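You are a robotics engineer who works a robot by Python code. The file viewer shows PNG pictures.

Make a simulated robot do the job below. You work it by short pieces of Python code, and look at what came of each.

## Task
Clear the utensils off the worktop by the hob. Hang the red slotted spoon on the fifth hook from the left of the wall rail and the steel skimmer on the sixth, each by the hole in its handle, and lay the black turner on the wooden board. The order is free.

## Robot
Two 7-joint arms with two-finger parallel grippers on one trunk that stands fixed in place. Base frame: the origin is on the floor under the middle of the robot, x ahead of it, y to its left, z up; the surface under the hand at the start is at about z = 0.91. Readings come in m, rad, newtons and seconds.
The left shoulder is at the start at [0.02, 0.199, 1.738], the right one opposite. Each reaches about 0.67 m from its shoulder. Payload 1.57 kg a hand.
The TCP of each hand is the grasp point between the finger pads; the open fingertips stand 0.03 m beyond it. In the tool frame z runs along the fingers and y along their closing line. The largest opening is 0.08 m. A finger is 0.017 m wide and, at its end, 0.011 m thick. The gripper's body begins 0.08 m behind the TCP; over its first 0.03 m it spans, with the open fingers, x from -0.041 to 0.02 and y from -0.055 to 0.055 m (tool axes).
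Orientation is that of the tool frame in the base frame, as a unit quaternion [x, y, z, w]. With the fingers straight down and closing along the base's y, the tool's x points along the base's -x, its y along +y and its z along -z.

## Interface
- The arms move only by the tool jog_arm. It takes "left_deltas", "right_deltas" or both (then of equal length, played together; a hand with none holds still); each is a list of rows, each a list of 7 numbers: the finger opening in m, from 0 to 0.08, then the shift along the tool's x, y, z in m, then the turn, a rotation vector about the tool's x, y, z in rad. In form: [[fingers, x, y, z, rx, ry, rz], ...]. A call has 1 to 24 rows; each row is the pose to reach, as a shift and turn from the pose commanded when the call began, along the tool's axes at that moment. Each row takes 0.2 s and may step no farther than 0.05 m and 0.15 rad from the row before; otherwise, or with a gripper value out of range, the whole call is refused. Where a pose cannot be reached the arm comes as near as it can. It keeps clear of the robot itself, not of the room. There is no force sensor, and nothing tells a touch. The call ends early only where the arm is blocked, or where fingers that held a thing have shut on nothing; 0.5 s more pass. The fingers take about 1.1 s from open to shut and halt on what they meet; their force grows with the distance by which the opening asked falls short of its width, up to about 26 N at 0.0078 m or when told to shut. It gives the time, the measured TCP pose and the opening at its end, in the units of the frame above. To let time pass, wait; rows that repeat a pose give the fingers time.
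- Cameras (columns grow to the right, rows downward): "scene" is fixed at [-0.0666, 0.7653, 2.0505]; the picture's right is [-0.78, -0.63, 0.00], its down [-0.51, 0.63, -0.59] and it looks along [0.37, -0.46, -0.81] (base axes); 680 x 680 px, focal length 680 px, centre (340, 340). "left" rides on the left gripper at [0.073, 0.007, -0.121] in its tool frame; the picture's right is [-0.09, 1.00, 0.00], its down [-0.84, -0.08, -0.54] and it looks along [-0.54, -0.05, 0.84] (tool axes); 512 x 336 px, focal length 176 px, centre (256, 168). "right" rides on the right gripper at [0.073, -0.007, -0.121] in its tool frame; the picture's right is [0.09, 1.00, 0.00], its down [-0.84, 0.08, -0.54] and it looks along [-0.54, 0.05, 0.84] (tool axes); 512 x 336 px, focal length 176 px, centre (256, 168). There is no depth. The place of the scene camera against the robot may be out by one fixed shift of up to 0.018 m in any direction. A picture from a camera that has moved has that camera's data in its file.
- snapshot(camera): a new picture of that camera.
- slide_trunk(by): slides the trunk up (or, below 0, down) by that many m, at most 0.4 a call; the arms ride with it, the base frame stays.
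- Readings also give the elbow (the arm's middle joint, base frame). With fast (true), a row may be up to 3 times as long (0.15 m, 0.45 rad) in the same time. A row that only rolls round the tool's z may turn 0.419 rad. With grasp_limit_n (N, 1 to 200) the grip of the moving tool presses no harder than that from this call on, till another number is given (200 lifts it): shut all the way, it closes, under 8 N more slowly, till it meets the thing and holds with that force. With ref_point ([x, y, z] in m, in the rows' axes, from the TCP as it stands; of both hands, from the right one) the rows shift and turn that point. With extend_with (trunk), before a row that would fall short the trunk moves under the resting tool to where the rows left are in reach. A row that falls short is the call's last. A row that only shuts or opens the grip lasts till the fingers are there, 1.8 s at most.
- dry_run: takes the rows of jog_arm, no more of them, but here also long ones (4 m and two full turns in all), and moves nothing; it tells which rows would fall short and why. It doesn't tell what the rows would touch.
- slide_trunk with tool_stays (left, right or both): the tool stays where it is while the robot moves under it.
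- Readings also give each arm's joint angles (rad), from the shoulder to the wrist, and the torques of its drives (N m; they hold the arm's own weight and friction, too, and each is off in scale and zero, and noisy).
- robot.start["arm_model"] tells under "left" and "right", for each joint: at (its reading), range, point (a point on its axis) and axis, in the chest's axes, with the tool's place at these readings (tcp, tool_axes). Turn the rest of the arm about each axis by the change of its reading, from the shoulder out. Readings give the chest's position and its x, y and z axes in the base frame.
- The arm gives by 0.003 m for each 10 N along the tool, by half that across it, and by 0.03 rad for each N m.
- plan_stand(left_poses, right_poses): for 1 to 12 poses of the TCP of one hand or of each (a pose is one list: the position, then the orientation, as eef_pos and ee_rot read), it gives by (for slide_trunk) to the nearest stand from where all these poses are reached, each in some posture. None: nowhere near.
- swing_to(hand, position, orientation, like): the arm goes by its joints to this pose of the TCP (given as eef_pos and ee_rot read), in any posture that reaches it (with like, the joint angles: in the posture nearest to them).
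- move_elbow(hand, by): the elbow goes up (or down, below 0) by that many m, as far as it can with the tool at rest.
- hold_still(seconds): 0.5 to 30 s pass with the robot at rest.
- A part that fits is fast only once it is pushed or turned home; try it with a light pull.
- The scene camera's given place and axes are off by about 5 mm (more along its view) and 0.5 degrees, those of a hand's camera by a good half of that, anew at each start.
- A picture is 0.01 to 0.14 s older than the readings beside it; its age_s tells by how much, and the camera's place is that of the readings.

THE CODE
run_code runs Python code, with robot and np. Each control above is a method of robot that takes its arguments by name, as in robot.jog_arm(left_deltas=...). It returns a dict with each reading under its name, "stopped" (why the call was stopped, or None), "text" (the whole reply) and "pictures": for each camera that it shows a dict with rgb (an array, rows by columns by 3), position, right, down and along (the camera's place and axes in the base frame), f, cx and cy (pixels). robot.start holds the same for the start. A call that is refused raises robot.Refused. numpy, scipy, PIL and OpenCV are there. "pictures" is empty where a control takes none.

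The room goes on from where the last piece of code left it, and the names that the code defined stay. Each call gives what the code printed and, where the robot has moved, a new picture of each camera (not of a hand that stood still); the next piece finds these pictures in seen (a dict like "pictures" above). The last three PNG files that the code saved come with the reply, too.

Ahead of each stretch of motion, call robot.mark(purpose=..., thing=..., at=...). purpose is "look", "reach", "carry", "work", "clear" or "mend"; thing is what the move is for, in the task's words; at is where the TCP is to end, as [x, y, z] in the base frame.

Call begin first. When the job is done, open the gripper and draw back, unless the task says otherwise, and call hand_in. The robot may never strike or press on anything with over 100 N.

Request:
begin()

```text
The code runs in /workdir/runs/start0.
clock: 0.0
left_eef_pos: [0.2701, 0.4001, 1.5944]
left_ee_rot: [-0.001, 1.0, 0.0, -0.001]
left_finger_gap: 0.0798
left_joint angles: [-0.389, 1.67, 0.585, 1.792, 1.705, -1.738, 0.281]
left_joint torques: [4.0, 7.32, 4.45, -0.65, 0.03, 0.0, -0.1]
left_elbow: [0.0564, 0.4355, 1.7637]
right_eef_pos: [0.2416, 0.0015, 1.6213]
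right_ee_rot: [-0.001, 1.0, 0.0, 0.0]
right_finger_gap: 0.0799
right_joint angles: [1.531, 0.098, -1.134, 1.881, -1.473, 1.995, -1.346]
right_joint torques: [7.06, -0.07, 3.88, -0.2, 0.03, -0.02, 0.01]
right_elbow: [0.2609, -0.1993, 1.738]
trunk travel left (down, up): [-1.113, 0.127]
chest position: [-0.0001, 0.0002, 1.7374]
chest axes: [[1.0, 0.0, 0.0], [0.0, 1.0, 0.0], [0.0, 0.0, 1.0]]
at 0 s; pictures: scene, right, left
```

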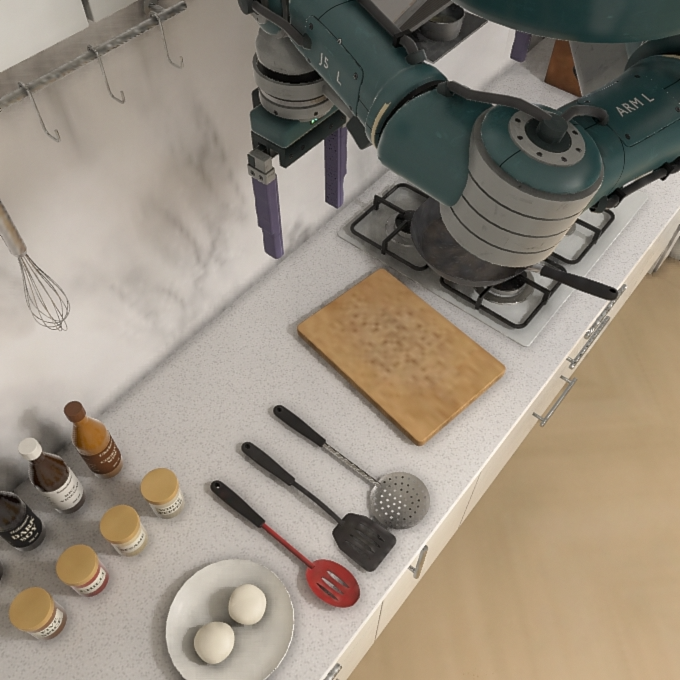

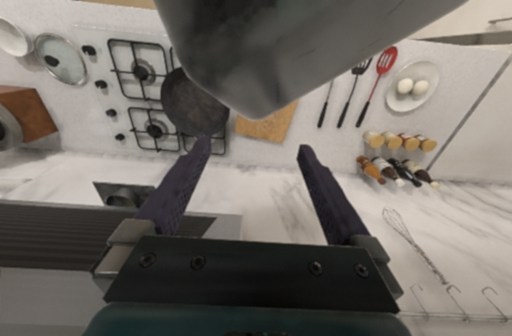

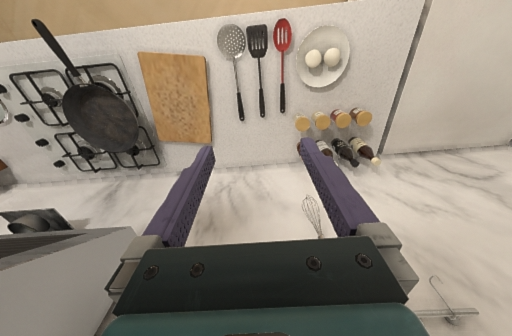

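```python
import json, os
from PIL import Image
s=robot.start
print(s.keys())
print(s['text'])
print(s['arm_model'])
for k,v in s['pictures'].items():
    print(k,{a:(b if a!='rgb' else b.shape) for a,b in v.items()})
print(os.getcwd(), os.listdir('.'))
P0=s['pictures']
Image.fromarray(P0['scene']['rgb']).resize((1360,1360),Image.LANCZOS).save('a_scene.png')
Image.fromarray(P0['left']['rgb']).resize((1536,1008),Image.LANCZOS).save('a_left.png')
Image.fromarray(P0['right']['rgb']).resize((1536,1008),Image.LANCZOS).save('a_right.png')
```

```text
dict_keys(['stopped', 'text', 'clock', 'left_eef_pos', 'left_ee_rot', 'left_finger_gap', 'left_joint angles', 'left_joint torques', 'left_elbow', 'right_eef_pos', 'right_ee_rot', 'right_finger_gap', 'right_joint angles', 'right_joint torques', 'right_elbow', 'trunk travel left (down, up)', 'chest position', 'chest axes', 'pictures', 'arm_model'])
clock: 0.0
left_eef_pos: [0.2701, 0.4001, 1.5944]
left_ee_rot: [-0.001, 1.0, 0.0, -0.001]
left_finger_gap: 0.0798
left_joint angles: [-0.389, 1.67, 0.585, 1.792, 1.705, -1.738, 0.281]
left_joint torques: [4.0, 7.32, 4.45, -0.65, 0.03, 0.0, -0.1]
left_elbow: [0.0564, 0.4355, 1.7637]
right_eef_pos: [0.2416, 0.0015, 1.6213]
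right_ee_rot: [-0.001, 1.0, 0.0, 0.0]
right_finger_gap: 0.0799
right_joint angles: [1.531, 0.098, -1.134, 1.881, -1.473, 1.995, -1.346]
right_joint torques: [7.06, -0.07, 3.88, -0.2, 0.03, -0.02, 0.01]
right_elbow: [0.2609, -0.1993, 1.738]
trunk travel left (down, up): [-1.113, 0.127]
chest position: [-0.0001, 0.0002, 1.7374]
chest axes: [[1.0, 0.0, 0.0], [0.0, 1.0, 0.0], [0.0, 0.0, 1.0]]
{'left': {'at': [-0.38868, 1.67011, 0.58399, 1.79333, 1.70466, -1.73817, 0.28117], 'range': [[-1.15192, 2.96706], [-0.40143, 2.56563], [-2.56563, 2.56563], [0.03491, 2.51327], [-2.86234, 2.86234], [-2.00713, 2.00713], [-3.00197, 3.00197]], 'point': [[0.02, 0.1378, 0.0], [0.02, 0.1989, 0.0], [0.0227, 0.2703, 0.0066], [0.0547, 0.4355, 0.027], [0.1282, 0.4414, 0.0422], [0.2705, 0.4004, 0.0672], [0.2705, 0.4004, 0.0122]], 'axis': [[0.0, -1.0, 0.0], [0.9254, 0.0, -0.3789], [-0.0376, -0.9951, -0.0918], [0.1957, 0.0827, -0.9772], [-0.9475, 0.2729, -0.1667], [-0.2767, -0.9609, -0.0001], [0.0, -0.0001, 1.0]], 'slides': [False, False, False, False, False, False, False], 'tcp': [0.2705, 0.4004, -0.1428], 'tool_axes': [[-1.0, -0.0008, 0.0], [-0.0008, 1.0, 0.0001], [0.0, 0.0001, -1.0]]}, 'right': {'at': [1.5303, 0.09791, -1.13394, 1.88077, -1.47253, 1.99491, -1.34652], 'range': [[-1.15192, 2.96706], [-0.40143, 2.56563], [-2.56563, 2.56563], [0.03491, 2.51327], [-2.86234, 2.86234], [-2.00713, 2.00713], [-3.00197, 3.00197]], 'point': [[0.02, -0.1378, 0.0], [0.02, -0.1989, 0.0], [0.0914, -0.206, -0.0029], [0.2606, -0.1987, 0.0013], [0.272, -0.1311, 0.0328], [0.2415, 0.0023, 0.0945], [0.2415, 0.0023, 0.0395]], 'axis': [[0.0, -1.0, 0.0], [-0.0405, 0.0, -0.9992], [0.9944, -0.0977, -0.0403], [-0.0046, -0.4211, 0.907], [-0.2027, 0.8886, 0.4115], [-0.975, -0.2224, 0.0], [0.0, 0.0, -1.0]], 'slides': [False, False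, False, False, False, False, False], 'tcp': [0.2415, 0.0023, -0.1155], 'tool_axes': [[-1.0, 0.0001, 0.0], [0.0001, 1.0, 0.0], [0.0, 0.0, -1.0]]}}
scene {'position': array([-0.0666,  0.7653,  2.0505]), 'right': array([-0.7756, -0.6312,  0.    ]), 'down': array([-0.5104,  0.6271, -0.5884]), 'along': array([ 0.3714, -0.4563, -0.8086]), 'f': 680.4, 'cx': 340.0, 'cy': 340.0, 'age_s': 0.093, 'rgb': (680, 680, 3)}
right {'position': array([ 0.1684, -0.0045,  1.7429]), 'right': array([-0.0933,  0.9957, -0.0018]), 'down': array([0.8357, 0.0793, 0.5435]), 'along': array([ 0.5413,  0.0492, -0.8394]), 'f': 175.9, 'cx': 256.0, 'cy': 168.0, 'age_s': 0.062, 'rgb': (336, 512, 3)}
left {'position': array([0.1973, 0.4063, 1.716 ]), 'right': array([9.070e-02, 9.959e-01, 7.000e-04]), 'down': array([ 0.8361, -0.0765,  0.5431]), 'along': array([ 0.5409, -0.0486, -0.8397]), 'f': 175.9, 'cx': 256.0, 'cy': 168.0, 'age_s': 0.076, 'rgb': (336, 512, 3)}
/workdir/runs/start0 ['now.json', '.link', '.new', '.mark', '.shown', 'printed.txt', 'pics']
at 0 s; pictures: a_scene.png, a_left.png, a_right.png
```

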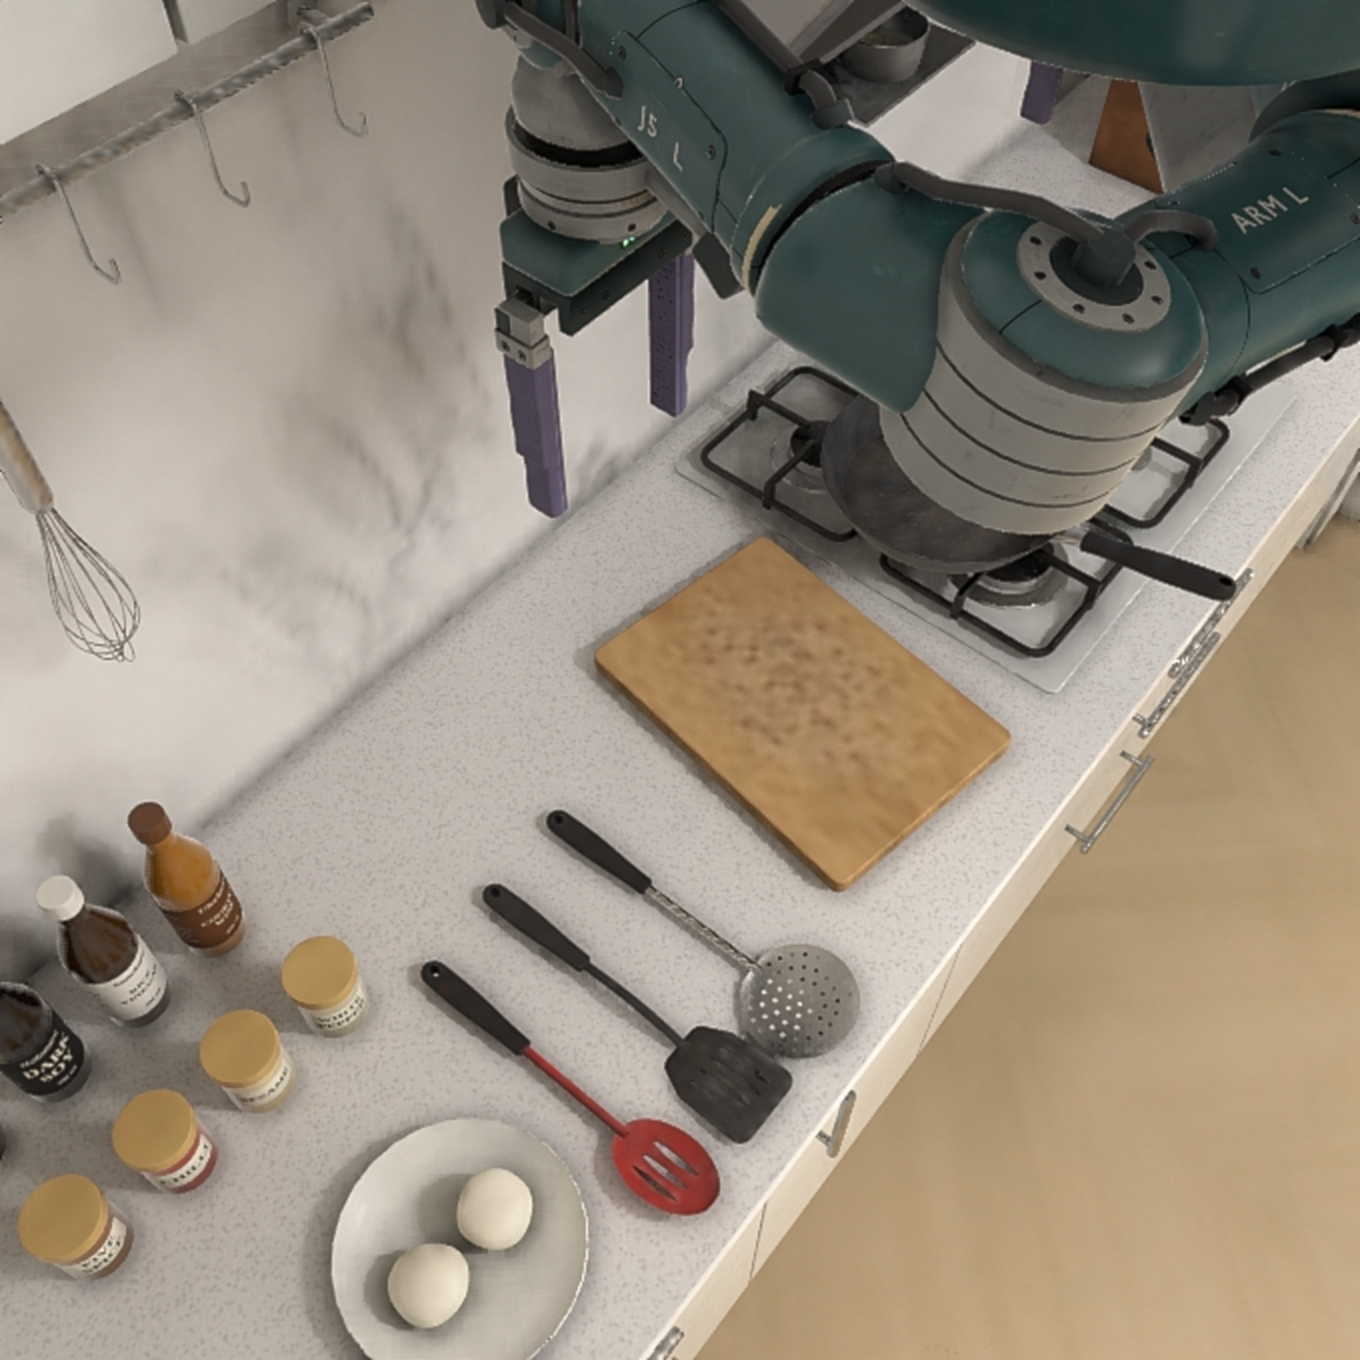

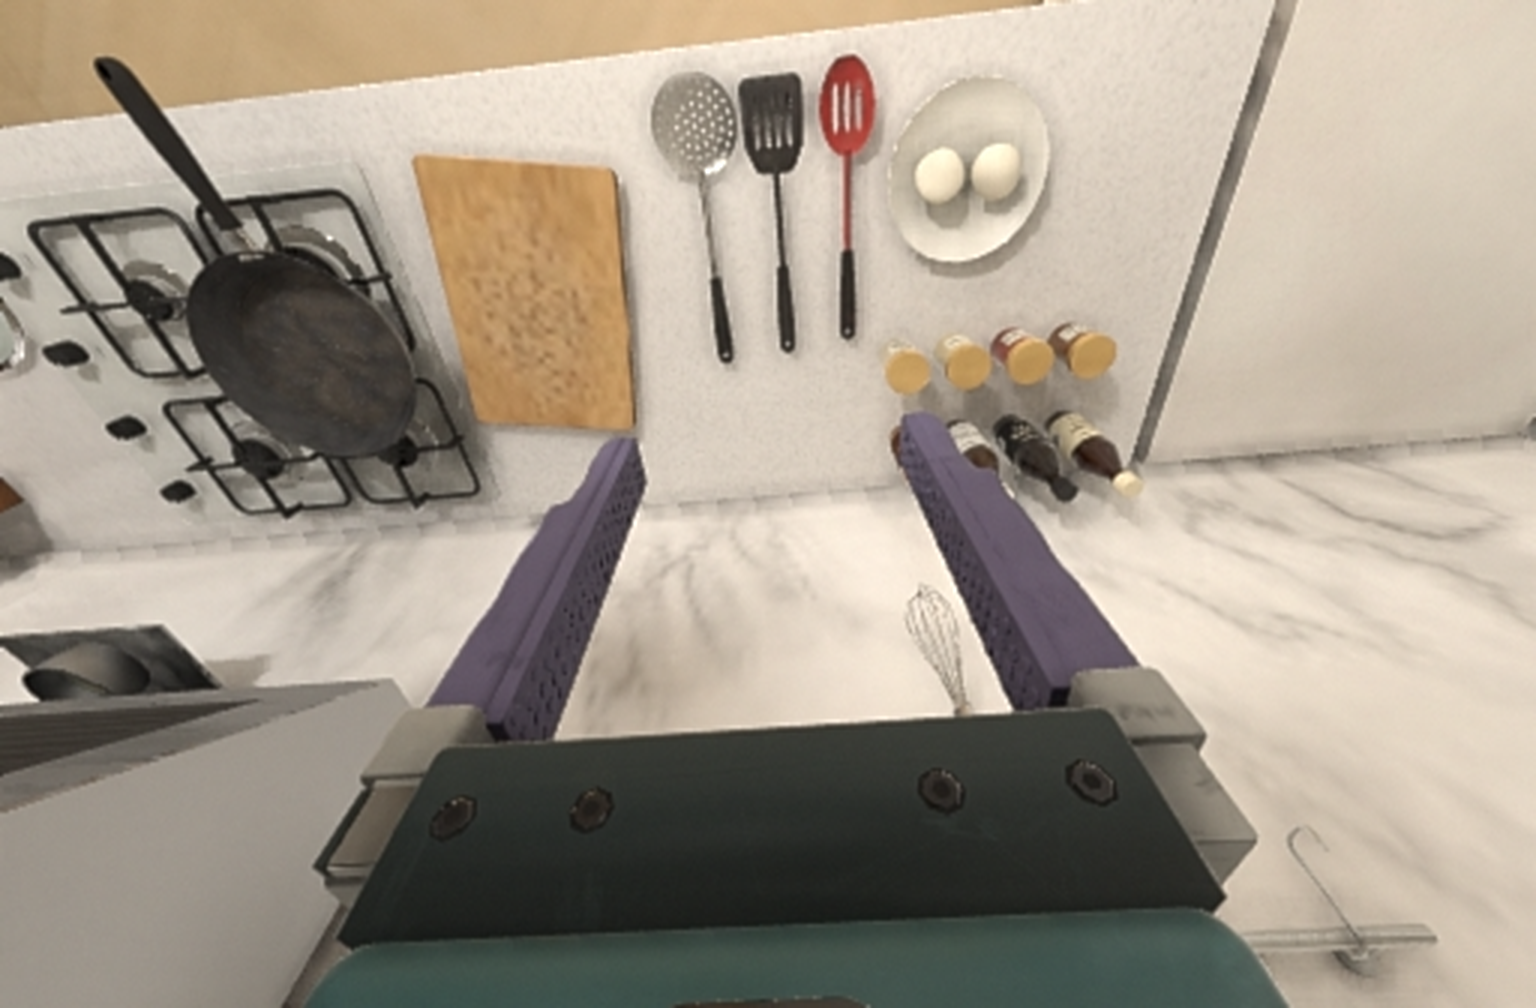

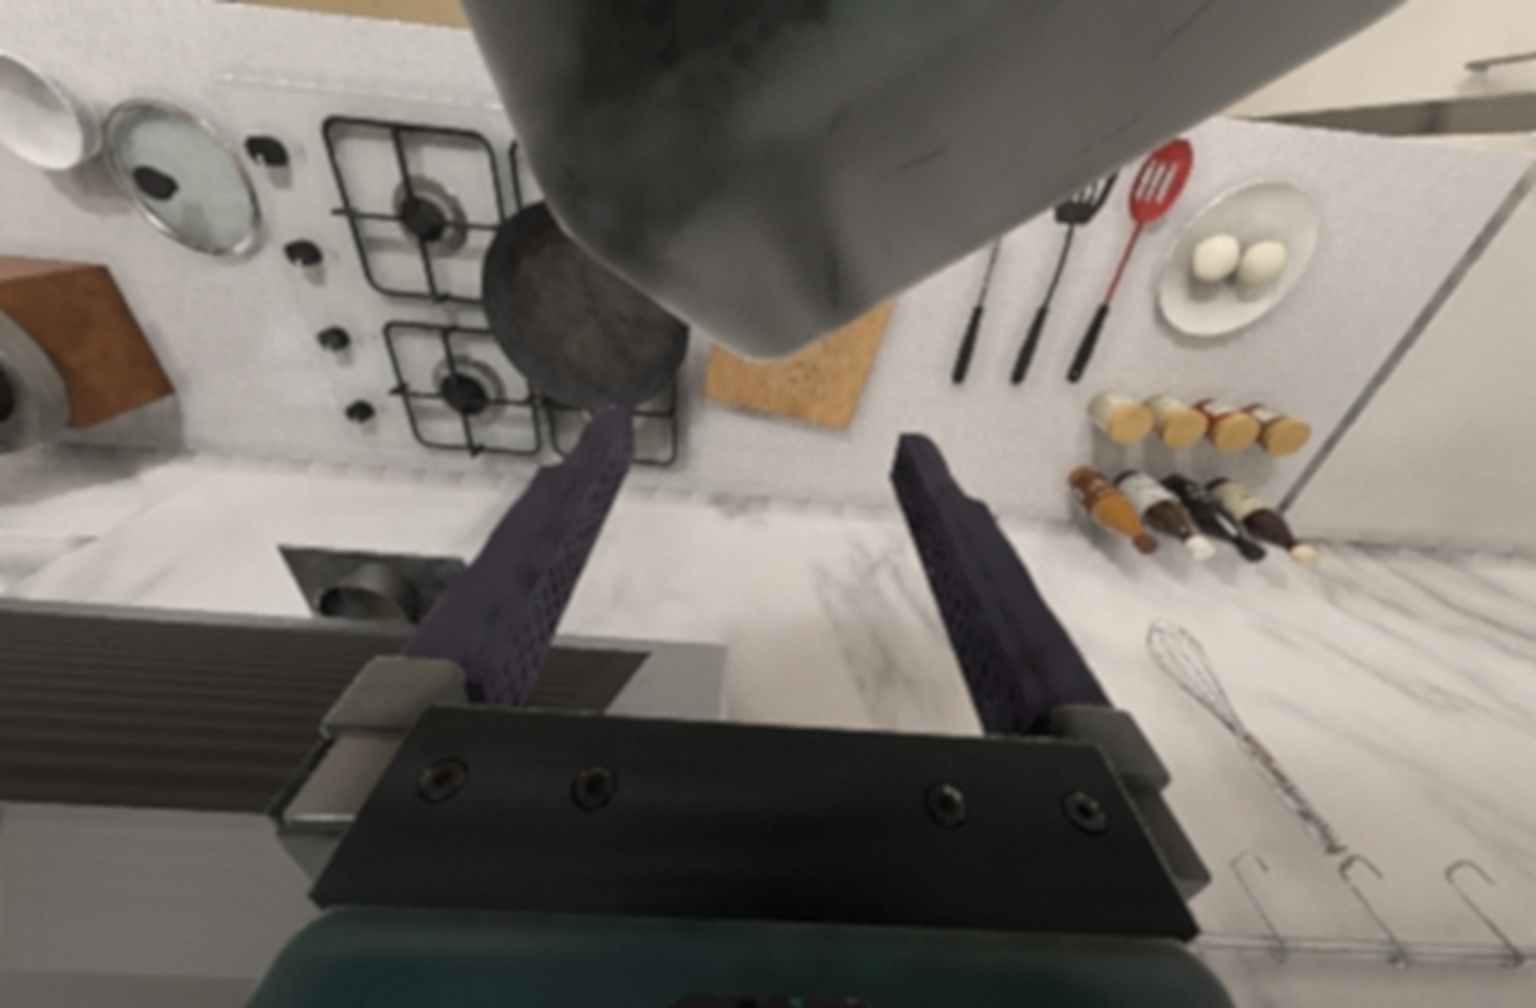

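```python
import cv2
from scipy.spatial.transform import Rotation as R
from PIL import ImageDraw
np.set_printoptions(precision=4,suppress=True,linewidth=160)
def ray(c,u,v):
    d=c['along']+c['right']*(u-c['cx'])/c['f']+c['down']*(v-c['cy'])/c['f']
    return np.array(c['position']),d/np.linalg.norm(d)
def proj(c,p):
    d=np.array(p)-c['position']; z=d@c['along']
    return np.stack([c['cx']+c['f']*(d@c['right'])/z,c['cy']+c['f']*(d@c['down'])/z],-1)
def onplane(c,u,v,val,ax=2):
    o,d=ray(c,u,v); return o+d*(val-o[ax])/d[ax]
def tri(obs):
    A=np.zeros((3,3));b=np.zeros(3)
    for c,u,v in obs:
        o,d=ray(c,u,v);M=np.eye(3)-np.outer(d,d);A+=M;b+=M@o
    p=np.linalg.solve(A,b)
    return p,[np.round(proj(c,p)-[u,v],1) for c,u,v in obs]
def crop(c,box,sc,name,grid=10,pts=None,gain=None):
    x0,y0,x1,y1=box
    rgb=c['rgb'] if isinstance(c,dict) else c
    a=rgb[y0:y1,x0:x1]
    if gain: a=(255*(a/255.)**gain).astype(np.uint8)
    im=Image.fromarray(np.ascontiguousarray(a).astype(np.uint8)).resize(((x1-x0)*sc,(y1-y0)*sc),Image.BICUBIC)
    d=ImageDraw.Draw(im)
    if grid:
        for x in range((x0//grid+1)*grid,x1,grid):
            d.line([((x-x0)*sc,0),((x-x0)*sc,8)],fill=(255,0,0));d.text(((x-x0)*sc+2,8),str(x),fill=(255,0,0))
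            for y in range((y0//grid+1)*grid,y1,grid):
                d.point([((x-x0)*sc+i,(y-y0)*sc+j) for i in (-1,0) for j in (-1,0)],fill=(0,200,255))
        for y in range((y0//grid+1)*grid,y1,grid):
            d.line([(0,(y-y0)*sc),(8,(y-y0)*sc)],fill=(255,0,0));d.text((10,(y-y0)*sc-4),str(y),fill=(255,0,0))
    if pts is not None:
        for u,v in pts:
            X,Y=(u-x0)*sc,(v-y0)*sc
            d.ellipse([X-2,Y-2,X+2,Y+2],outline=(0,255,0))
    if name: im.save(name)
    return im
crop(P0['scene'],(0,0,200,160),7,'c1.png')
crop(P0['scene'],(190,390,440,620),6,'c2.png')
crop(P0['left'],(400,260,512,336),12,'c3.png')
```

```text
at 0 s; pictures: c1.png, c2.png, c3.png
```

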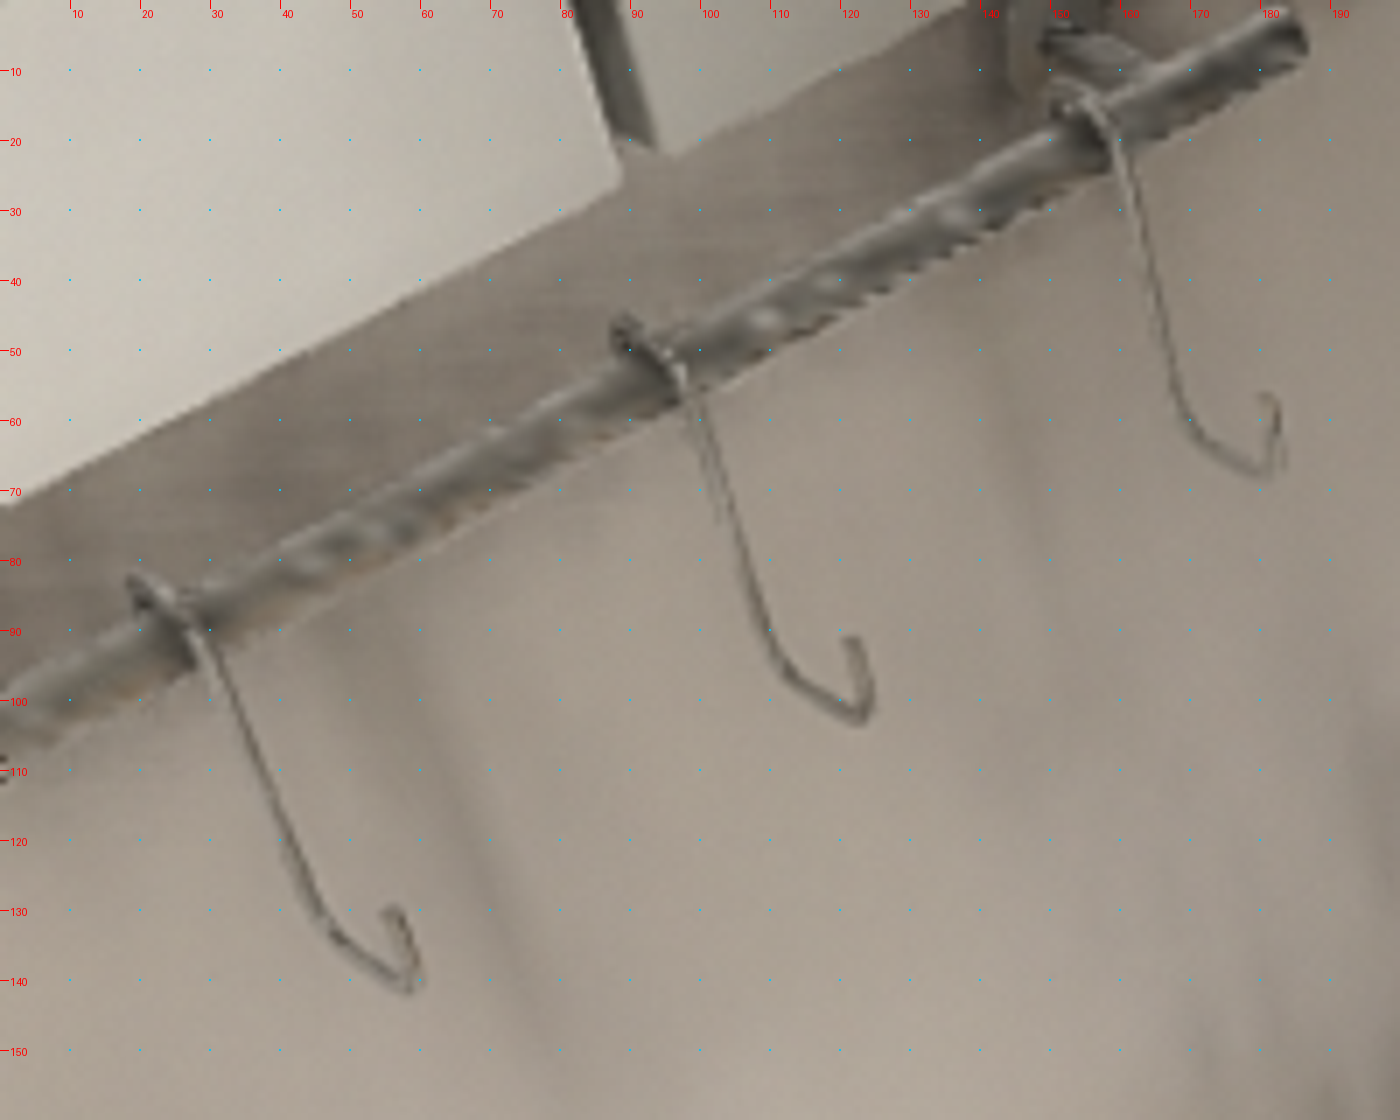

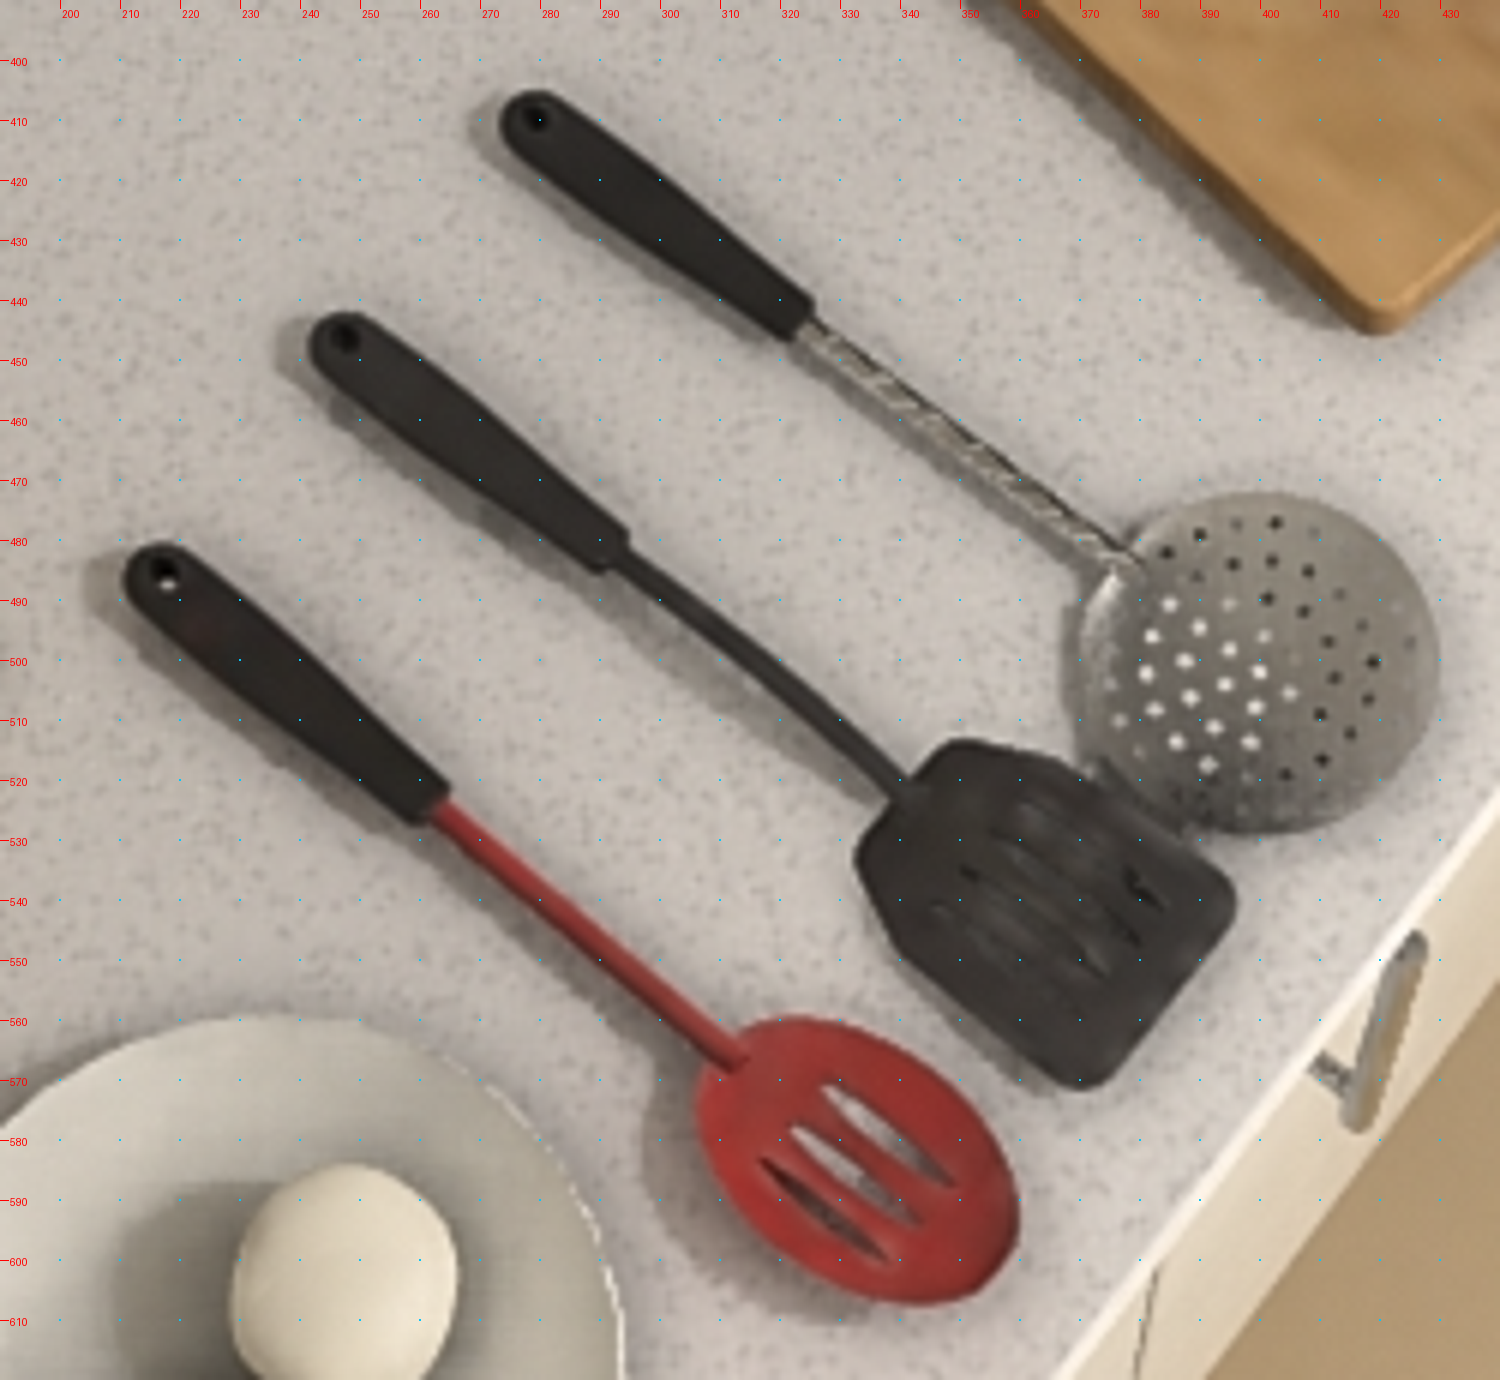

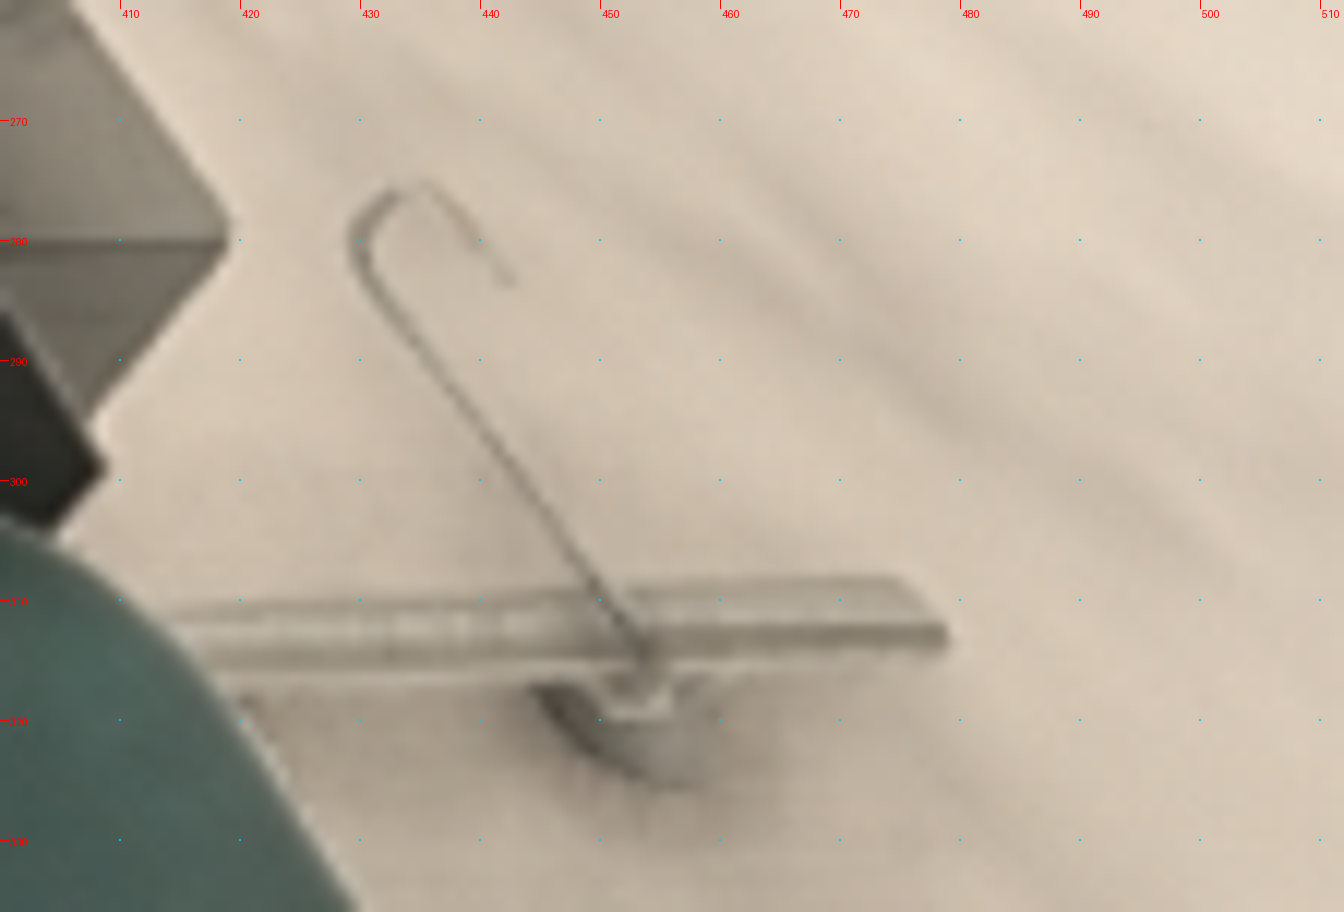

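```python
crop(P0['right'],(370,195,512,336),9,'c1.png')
crop(P0['left'],(200,10,380,140),8,'c2.png')
crop(P0['right'],(270,35,450,165),8,'c3.png')
```

```text
at 0 s; pictures: c1.png, c2.png, c3.png
```

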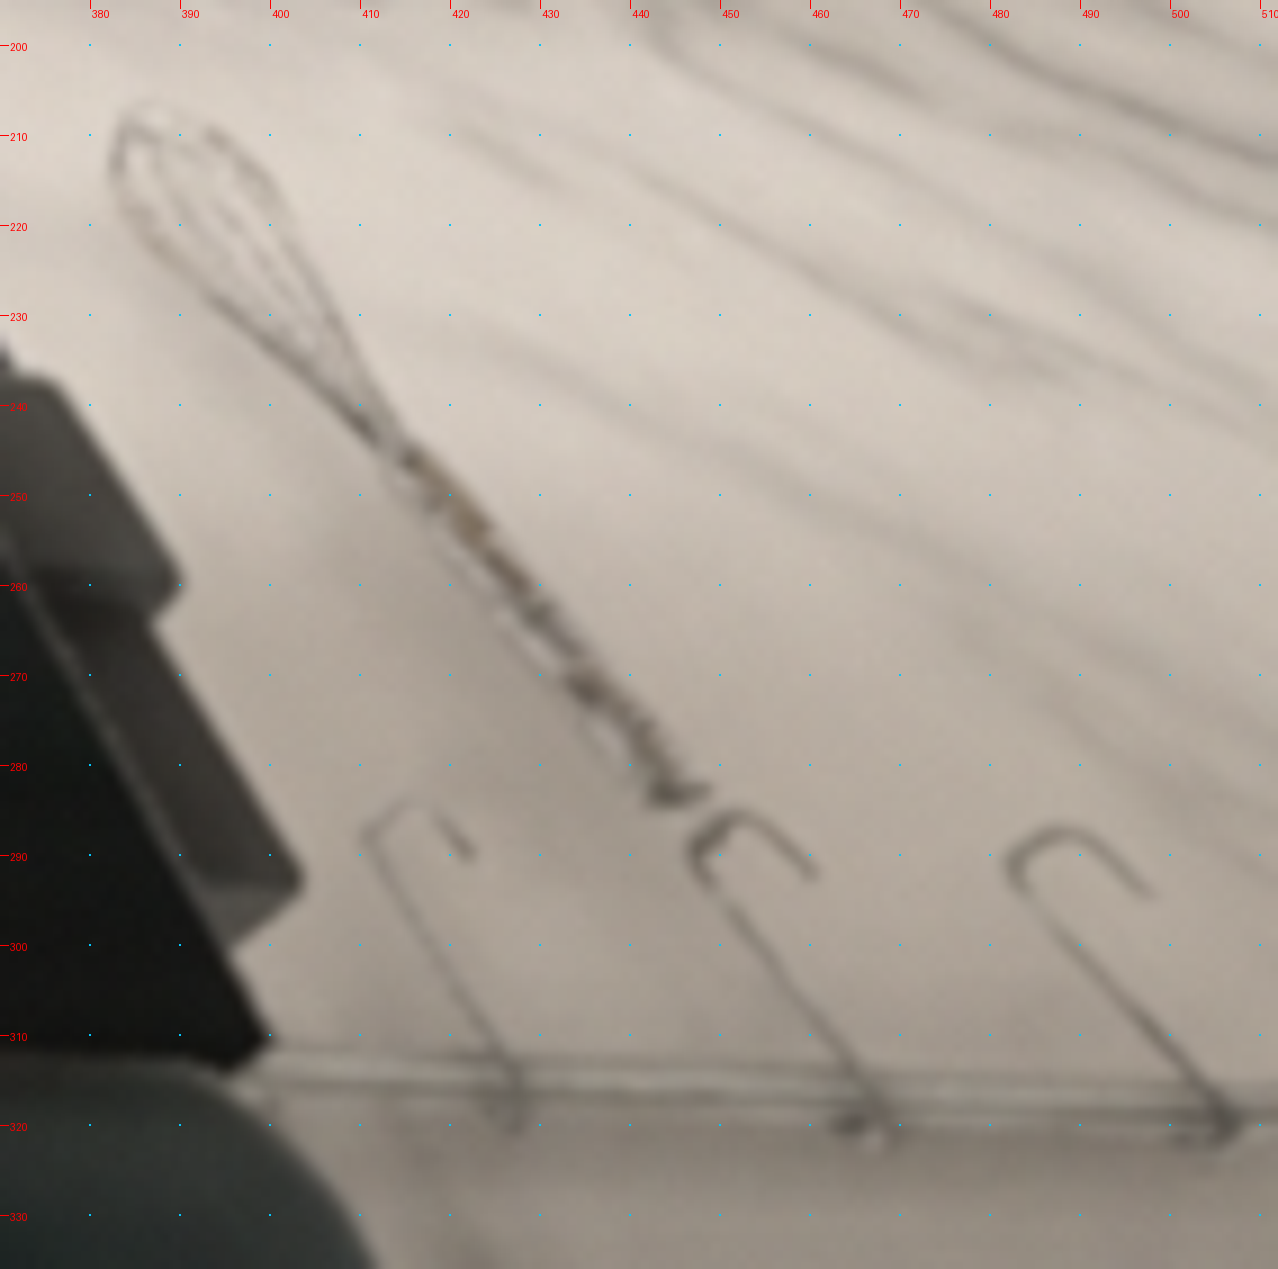

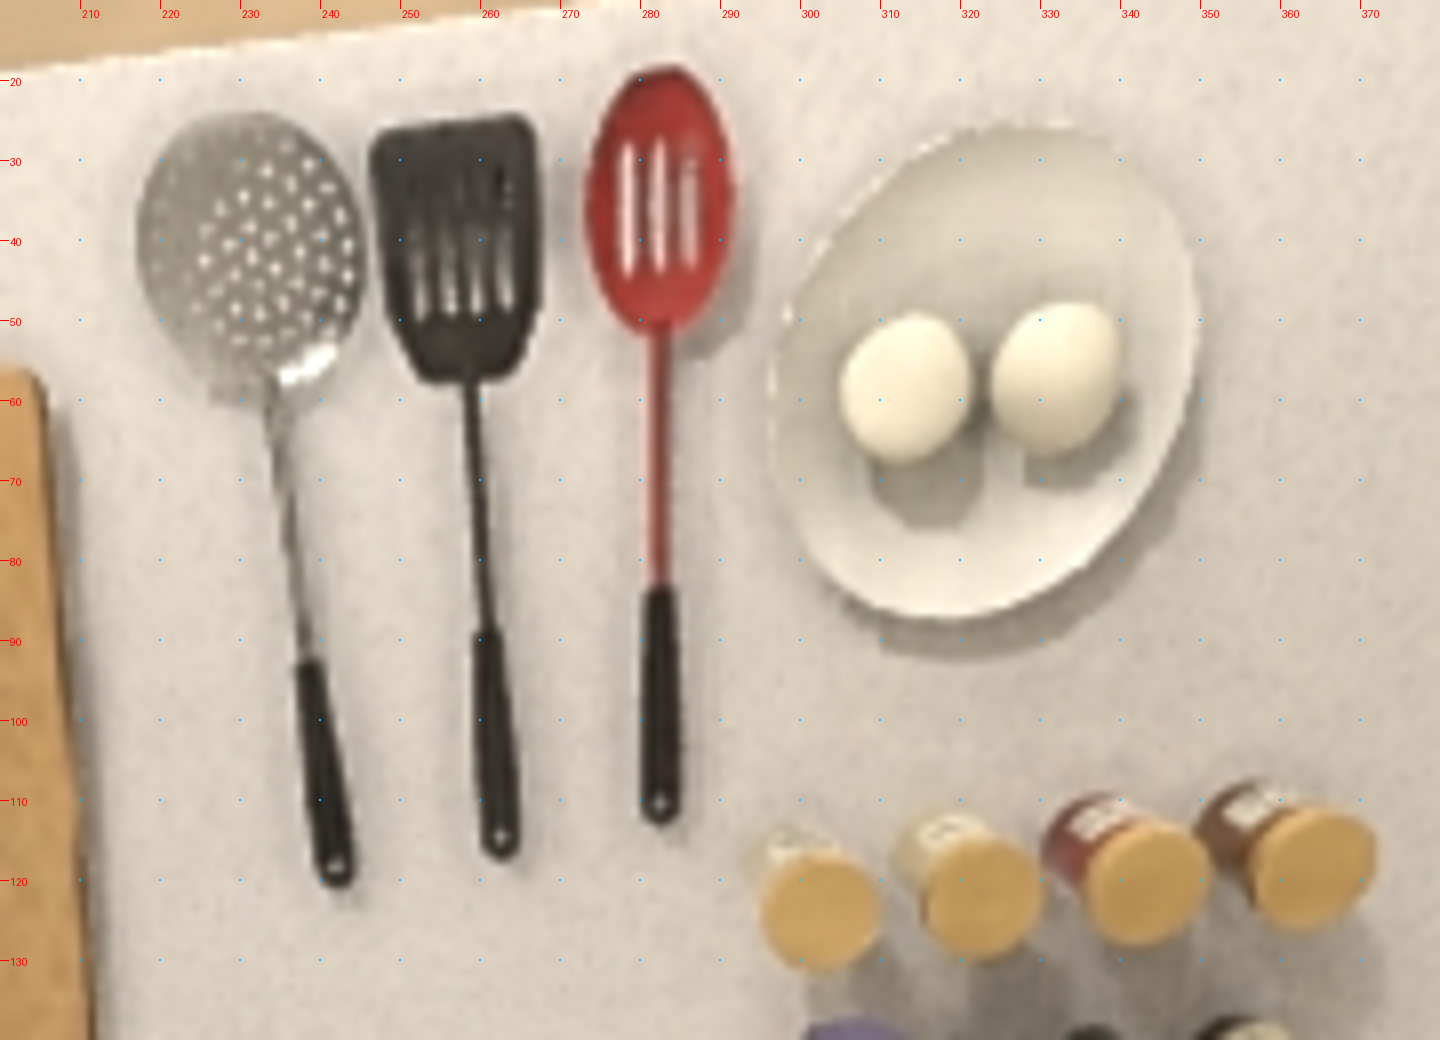

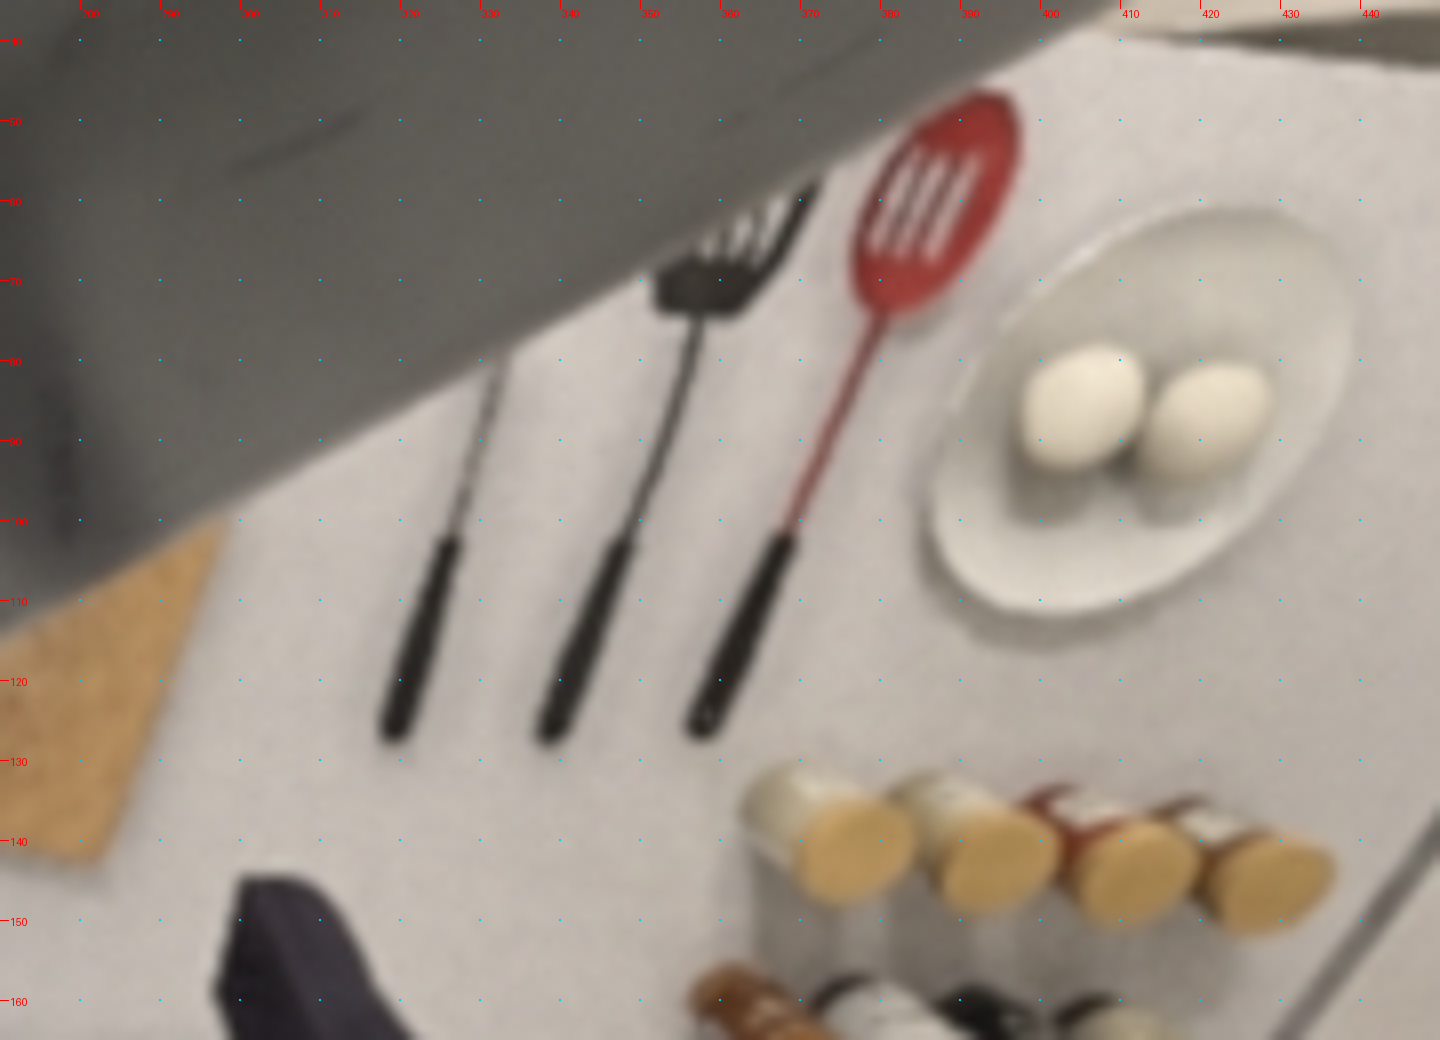

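```python
S,L,Rr=P0['scene'],P0['left'],P0['right']
pts={
'sk_hole':[(S,279.3,409.5),(L,242,118.2),(Rr,320,125)],
'tu_hole':[(S,247.7,446.2),(L,262.5,114.5),(Rr,339.8,125)],
'sp_hole':[(S,217.3,485),(L,282.6,110.3),(Rr,358.7,124.4)],
'sk_neck':[(S,323.8,443.3),(L,238.6,92.4),(Rr,326.3,102)],
'tu_neck':[(S,292.8,482),(L,260.9,88.5),(Rr,348,102.3)],
'sp_neck':[(S,262.8,524.2),(L,282.4,83.5),(Rr,368.5,101.7)],
'sp_bowl':[(S,312,566),(L,282.3,51),(Rr,380.3,73.8)],
'sp_slot':[(S,332.5,585.7),(L,282.4,35.5),(Rr,385.5,60.2)],
'tu_blade':[(S,340.5,521.5),(L,258.7,57.7),(Rr,357.3,74.5)],
'egg1':[(S,247.3,604.5),(L,313.2,58.5),(Rr,405.4,86)],
'egg2':[(S,214.3,642.5),(L,332.2,57.2),(Rr,420.6,87.5)],
'jar1':[(S,160,486),(L,302.5,123.8),(Rr,377,141.7)],
'jar2':[(S,120,523.5),(L,323,122.3),(Rr,395,142.7)],
'jar3':[(S,77.3,563),(L,343.6,120.3),(Rr,412,143.8)],
'jar4':[(S,31.5,607),(L,364.3,118.7),(Rr,429,145.3)],
'hook4tip':[(S,56,129.7),(Rr,422.3,290.3)],
'hook4top':[(S,25,87),(Rr,427.5,320)],
'whisk':[(S,22,255),(Rr,414.5,245),(L,320.5,235.5)],
}
for k,o in pts.items():
    p,e=tri(o); print(k,p,e, '| L+R',tri(o[1:])[0] if len(o)==3 else '')
```

```text
sk_hole [0.4318 0.326  0.9231] [array([3.4, 0.5]), array([ 0.9, -0.6]), array([-0.4,  1.6])] | L+R [0.4263 0.3228 0.932 ]
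tu_hole [0.4236 0.4202 0.9234] [array([4. , 0.7]), array([ 1.1, -0.6]), array([-0.6,  1.8])] | L+R [0.4173 0.4153 0.9338]
sp_hole [0.413  0.5099 0.9224] [array([3.9, 0.9]), array([ 1. , -0.8]), array([-0.7,  1.9])] | L+R [0.407  0.5041 0.9324]
sk_neck [0.3242 0.3252 0.917 ] [array([ 2.6, -0.1]), array([ 0.9, -0.5]), array([-0.4,  1.2])] | L+R [0.321  0.3224 0.9255]
tu_neck [0.3163 0.4205 0.9209] [array([ 2.7, -0.1]), array([ 1. , -0.7]), array([-0.6,  1.3])] | L+R [0.313  0.4164 0.9305]
sp_neck [0.3054 0.5108 0.9197] [array([ 2.8, -0.3]), array([ 1.2, -0.8]), array([-0.8,  1.3])] | L+R [0.3019 0.5044 0.9324]
sp_bowl [0.194  0.5115 0.9183] [array([ 2.7, -0.4]), array([ 1.3, -0.8]), array([-1. ,  1.4])] | L+R [0.1923 0.5055 0.9301]
sp_slot [0.1469 0.513  0.9129] [array([ 3.6, -0.1]), array([ 1.3, -0.8]), array([-1.1,  1.8])] | L+R [0.1452 0.5071 0.9236]
tu_blade [0.2065 0.4208 0.9133] [array([ 2.7, -0.4]), array([ 1.1, -1. ]), array([-0.9,  1.7])] | L+R [0.2046 0.4164 0.9237]
egg1 [0.2282 0.6257 0.9366] [array([ 3.7, -0.1]), array([ 1.6, -0.8]), array([-1.3,  1.6])] | L+R [0.2253 0.6162 0.951 ]
egg2 [0.2297 0.6981 0.9304] [array([3.9, 0.3]), array([ 1.5, -1.1]), array([-1.5,  2. ])] | L+R [0.2266 0.6882 0.9436]
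jar1 [0.4614 0.5862 0.9869] [array([ 2.7, -0.1]), array([ 1.2, -0.3]), array([-0.7,  0.8])] | L+R [0.4546 0.5776 1.0006]
jar2 [0.4604 0.6712 0.989 ] [array([3.3, 0.5]), array([ 1.3, -0.7]), array([-0.9,  1.4])] | L+R [0.453  0.6609 1.0028]
jar3 [0.4601 0.7553 0.9888] [array([4.2, 1.7]), array([ 1.1, -0.6]), array([-0.8,  1.7])] | L+R [0.4531 0.746  0.9986]
jar4 [0.4608 0.8404 0.9879] [array([4.3, 1.7]), array([ 1.1, -0.7]), array([-0.9,  1.8])] | L+R [0.4536 0.8294 0.9984]
hook4tip [0.6222 0.4529 1.5419] [array([0.8, 1.7]), array([0.2, 1. ])] | L+R 
hook4top [0.6594 0.4519 1.5864] [array([-0.4, -0.8]), array([-0.1, -0.5])] | L+R 
whisk [0.6382 0.5516 1.4016] [array([ 1. , -1.1]), array([-0.5,  0.8]), array([ 1. , -1.2])] | L+R [0.6317 0.5461 1.4066]
at 0 s; pictures: none, as the robot has not moved
```

```python
def snap(cam,n=6):
    ims=[];
    for i in range(n):
        r=robot.snapshot(camera=cam); c=r['pictures'][cam]; ims.append(c['rgb'].astype(float))
    c=dict(c); c['rgb']=np.mean(ims,0).round().astype(np.uint8); c['f32']=np.mean(ims,0); c['std']=np.std(ims,0).mean()
    c['read']={k:v for k,v in r.items() if k!='pictures'}
    return c
S0=snap('scene');L0=snap('left');R0=snap('right')
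print(S0['std'],L0['std'],R0['std'])
print(L0['read'])
for c in (S0,L0,R0): print({k:c[k] for k in ('position','right','down','along','f')})
crop(S0,(70,0,200,115),11,'c1.png',grid=5)
crop(S0,(230,90,370,270),7,'c2.png')
crop(S0,(400,0,680,150),5,'c3.png')
```

```text
0.6624898948723756 3.2900470081896946 5.751310102572116
{'stopped': None, 'text': 'taken', 'taken': ''}
{'position': array([-0.0666,  0.7653,  2.0505]), 'right': array([-0.7756, -0.6312,  0.    ]), 'down': array([-0.5104,  0.6271, -0.5884]), 'along': array([ 0.3714, -0.4563, -0.8086]), 'f': 680.4}
{'position': array([0.1973, 0.4063, 1.716 ]), 'right': array([0.0907, 0.9959, 0.0007]), 'down': array([ 0.8361, -0.0765,  0.5431]), 'along': array([ 0.5409, -0.0486, -0.8397]), 'f': 175.9}
{'position': array([ 0.1684, -0.0045,  1.7429]), 'right': array([-0.0933,  0.9957, -0.0018]), 'down': array([0.8357, 0.0793, 0.5435]), 'along': array([ 0.5413,  0.0492, -0.8394]), 'f': 175.9}
at 0 s; pictures: c1.png, c2.png, c3.png
```

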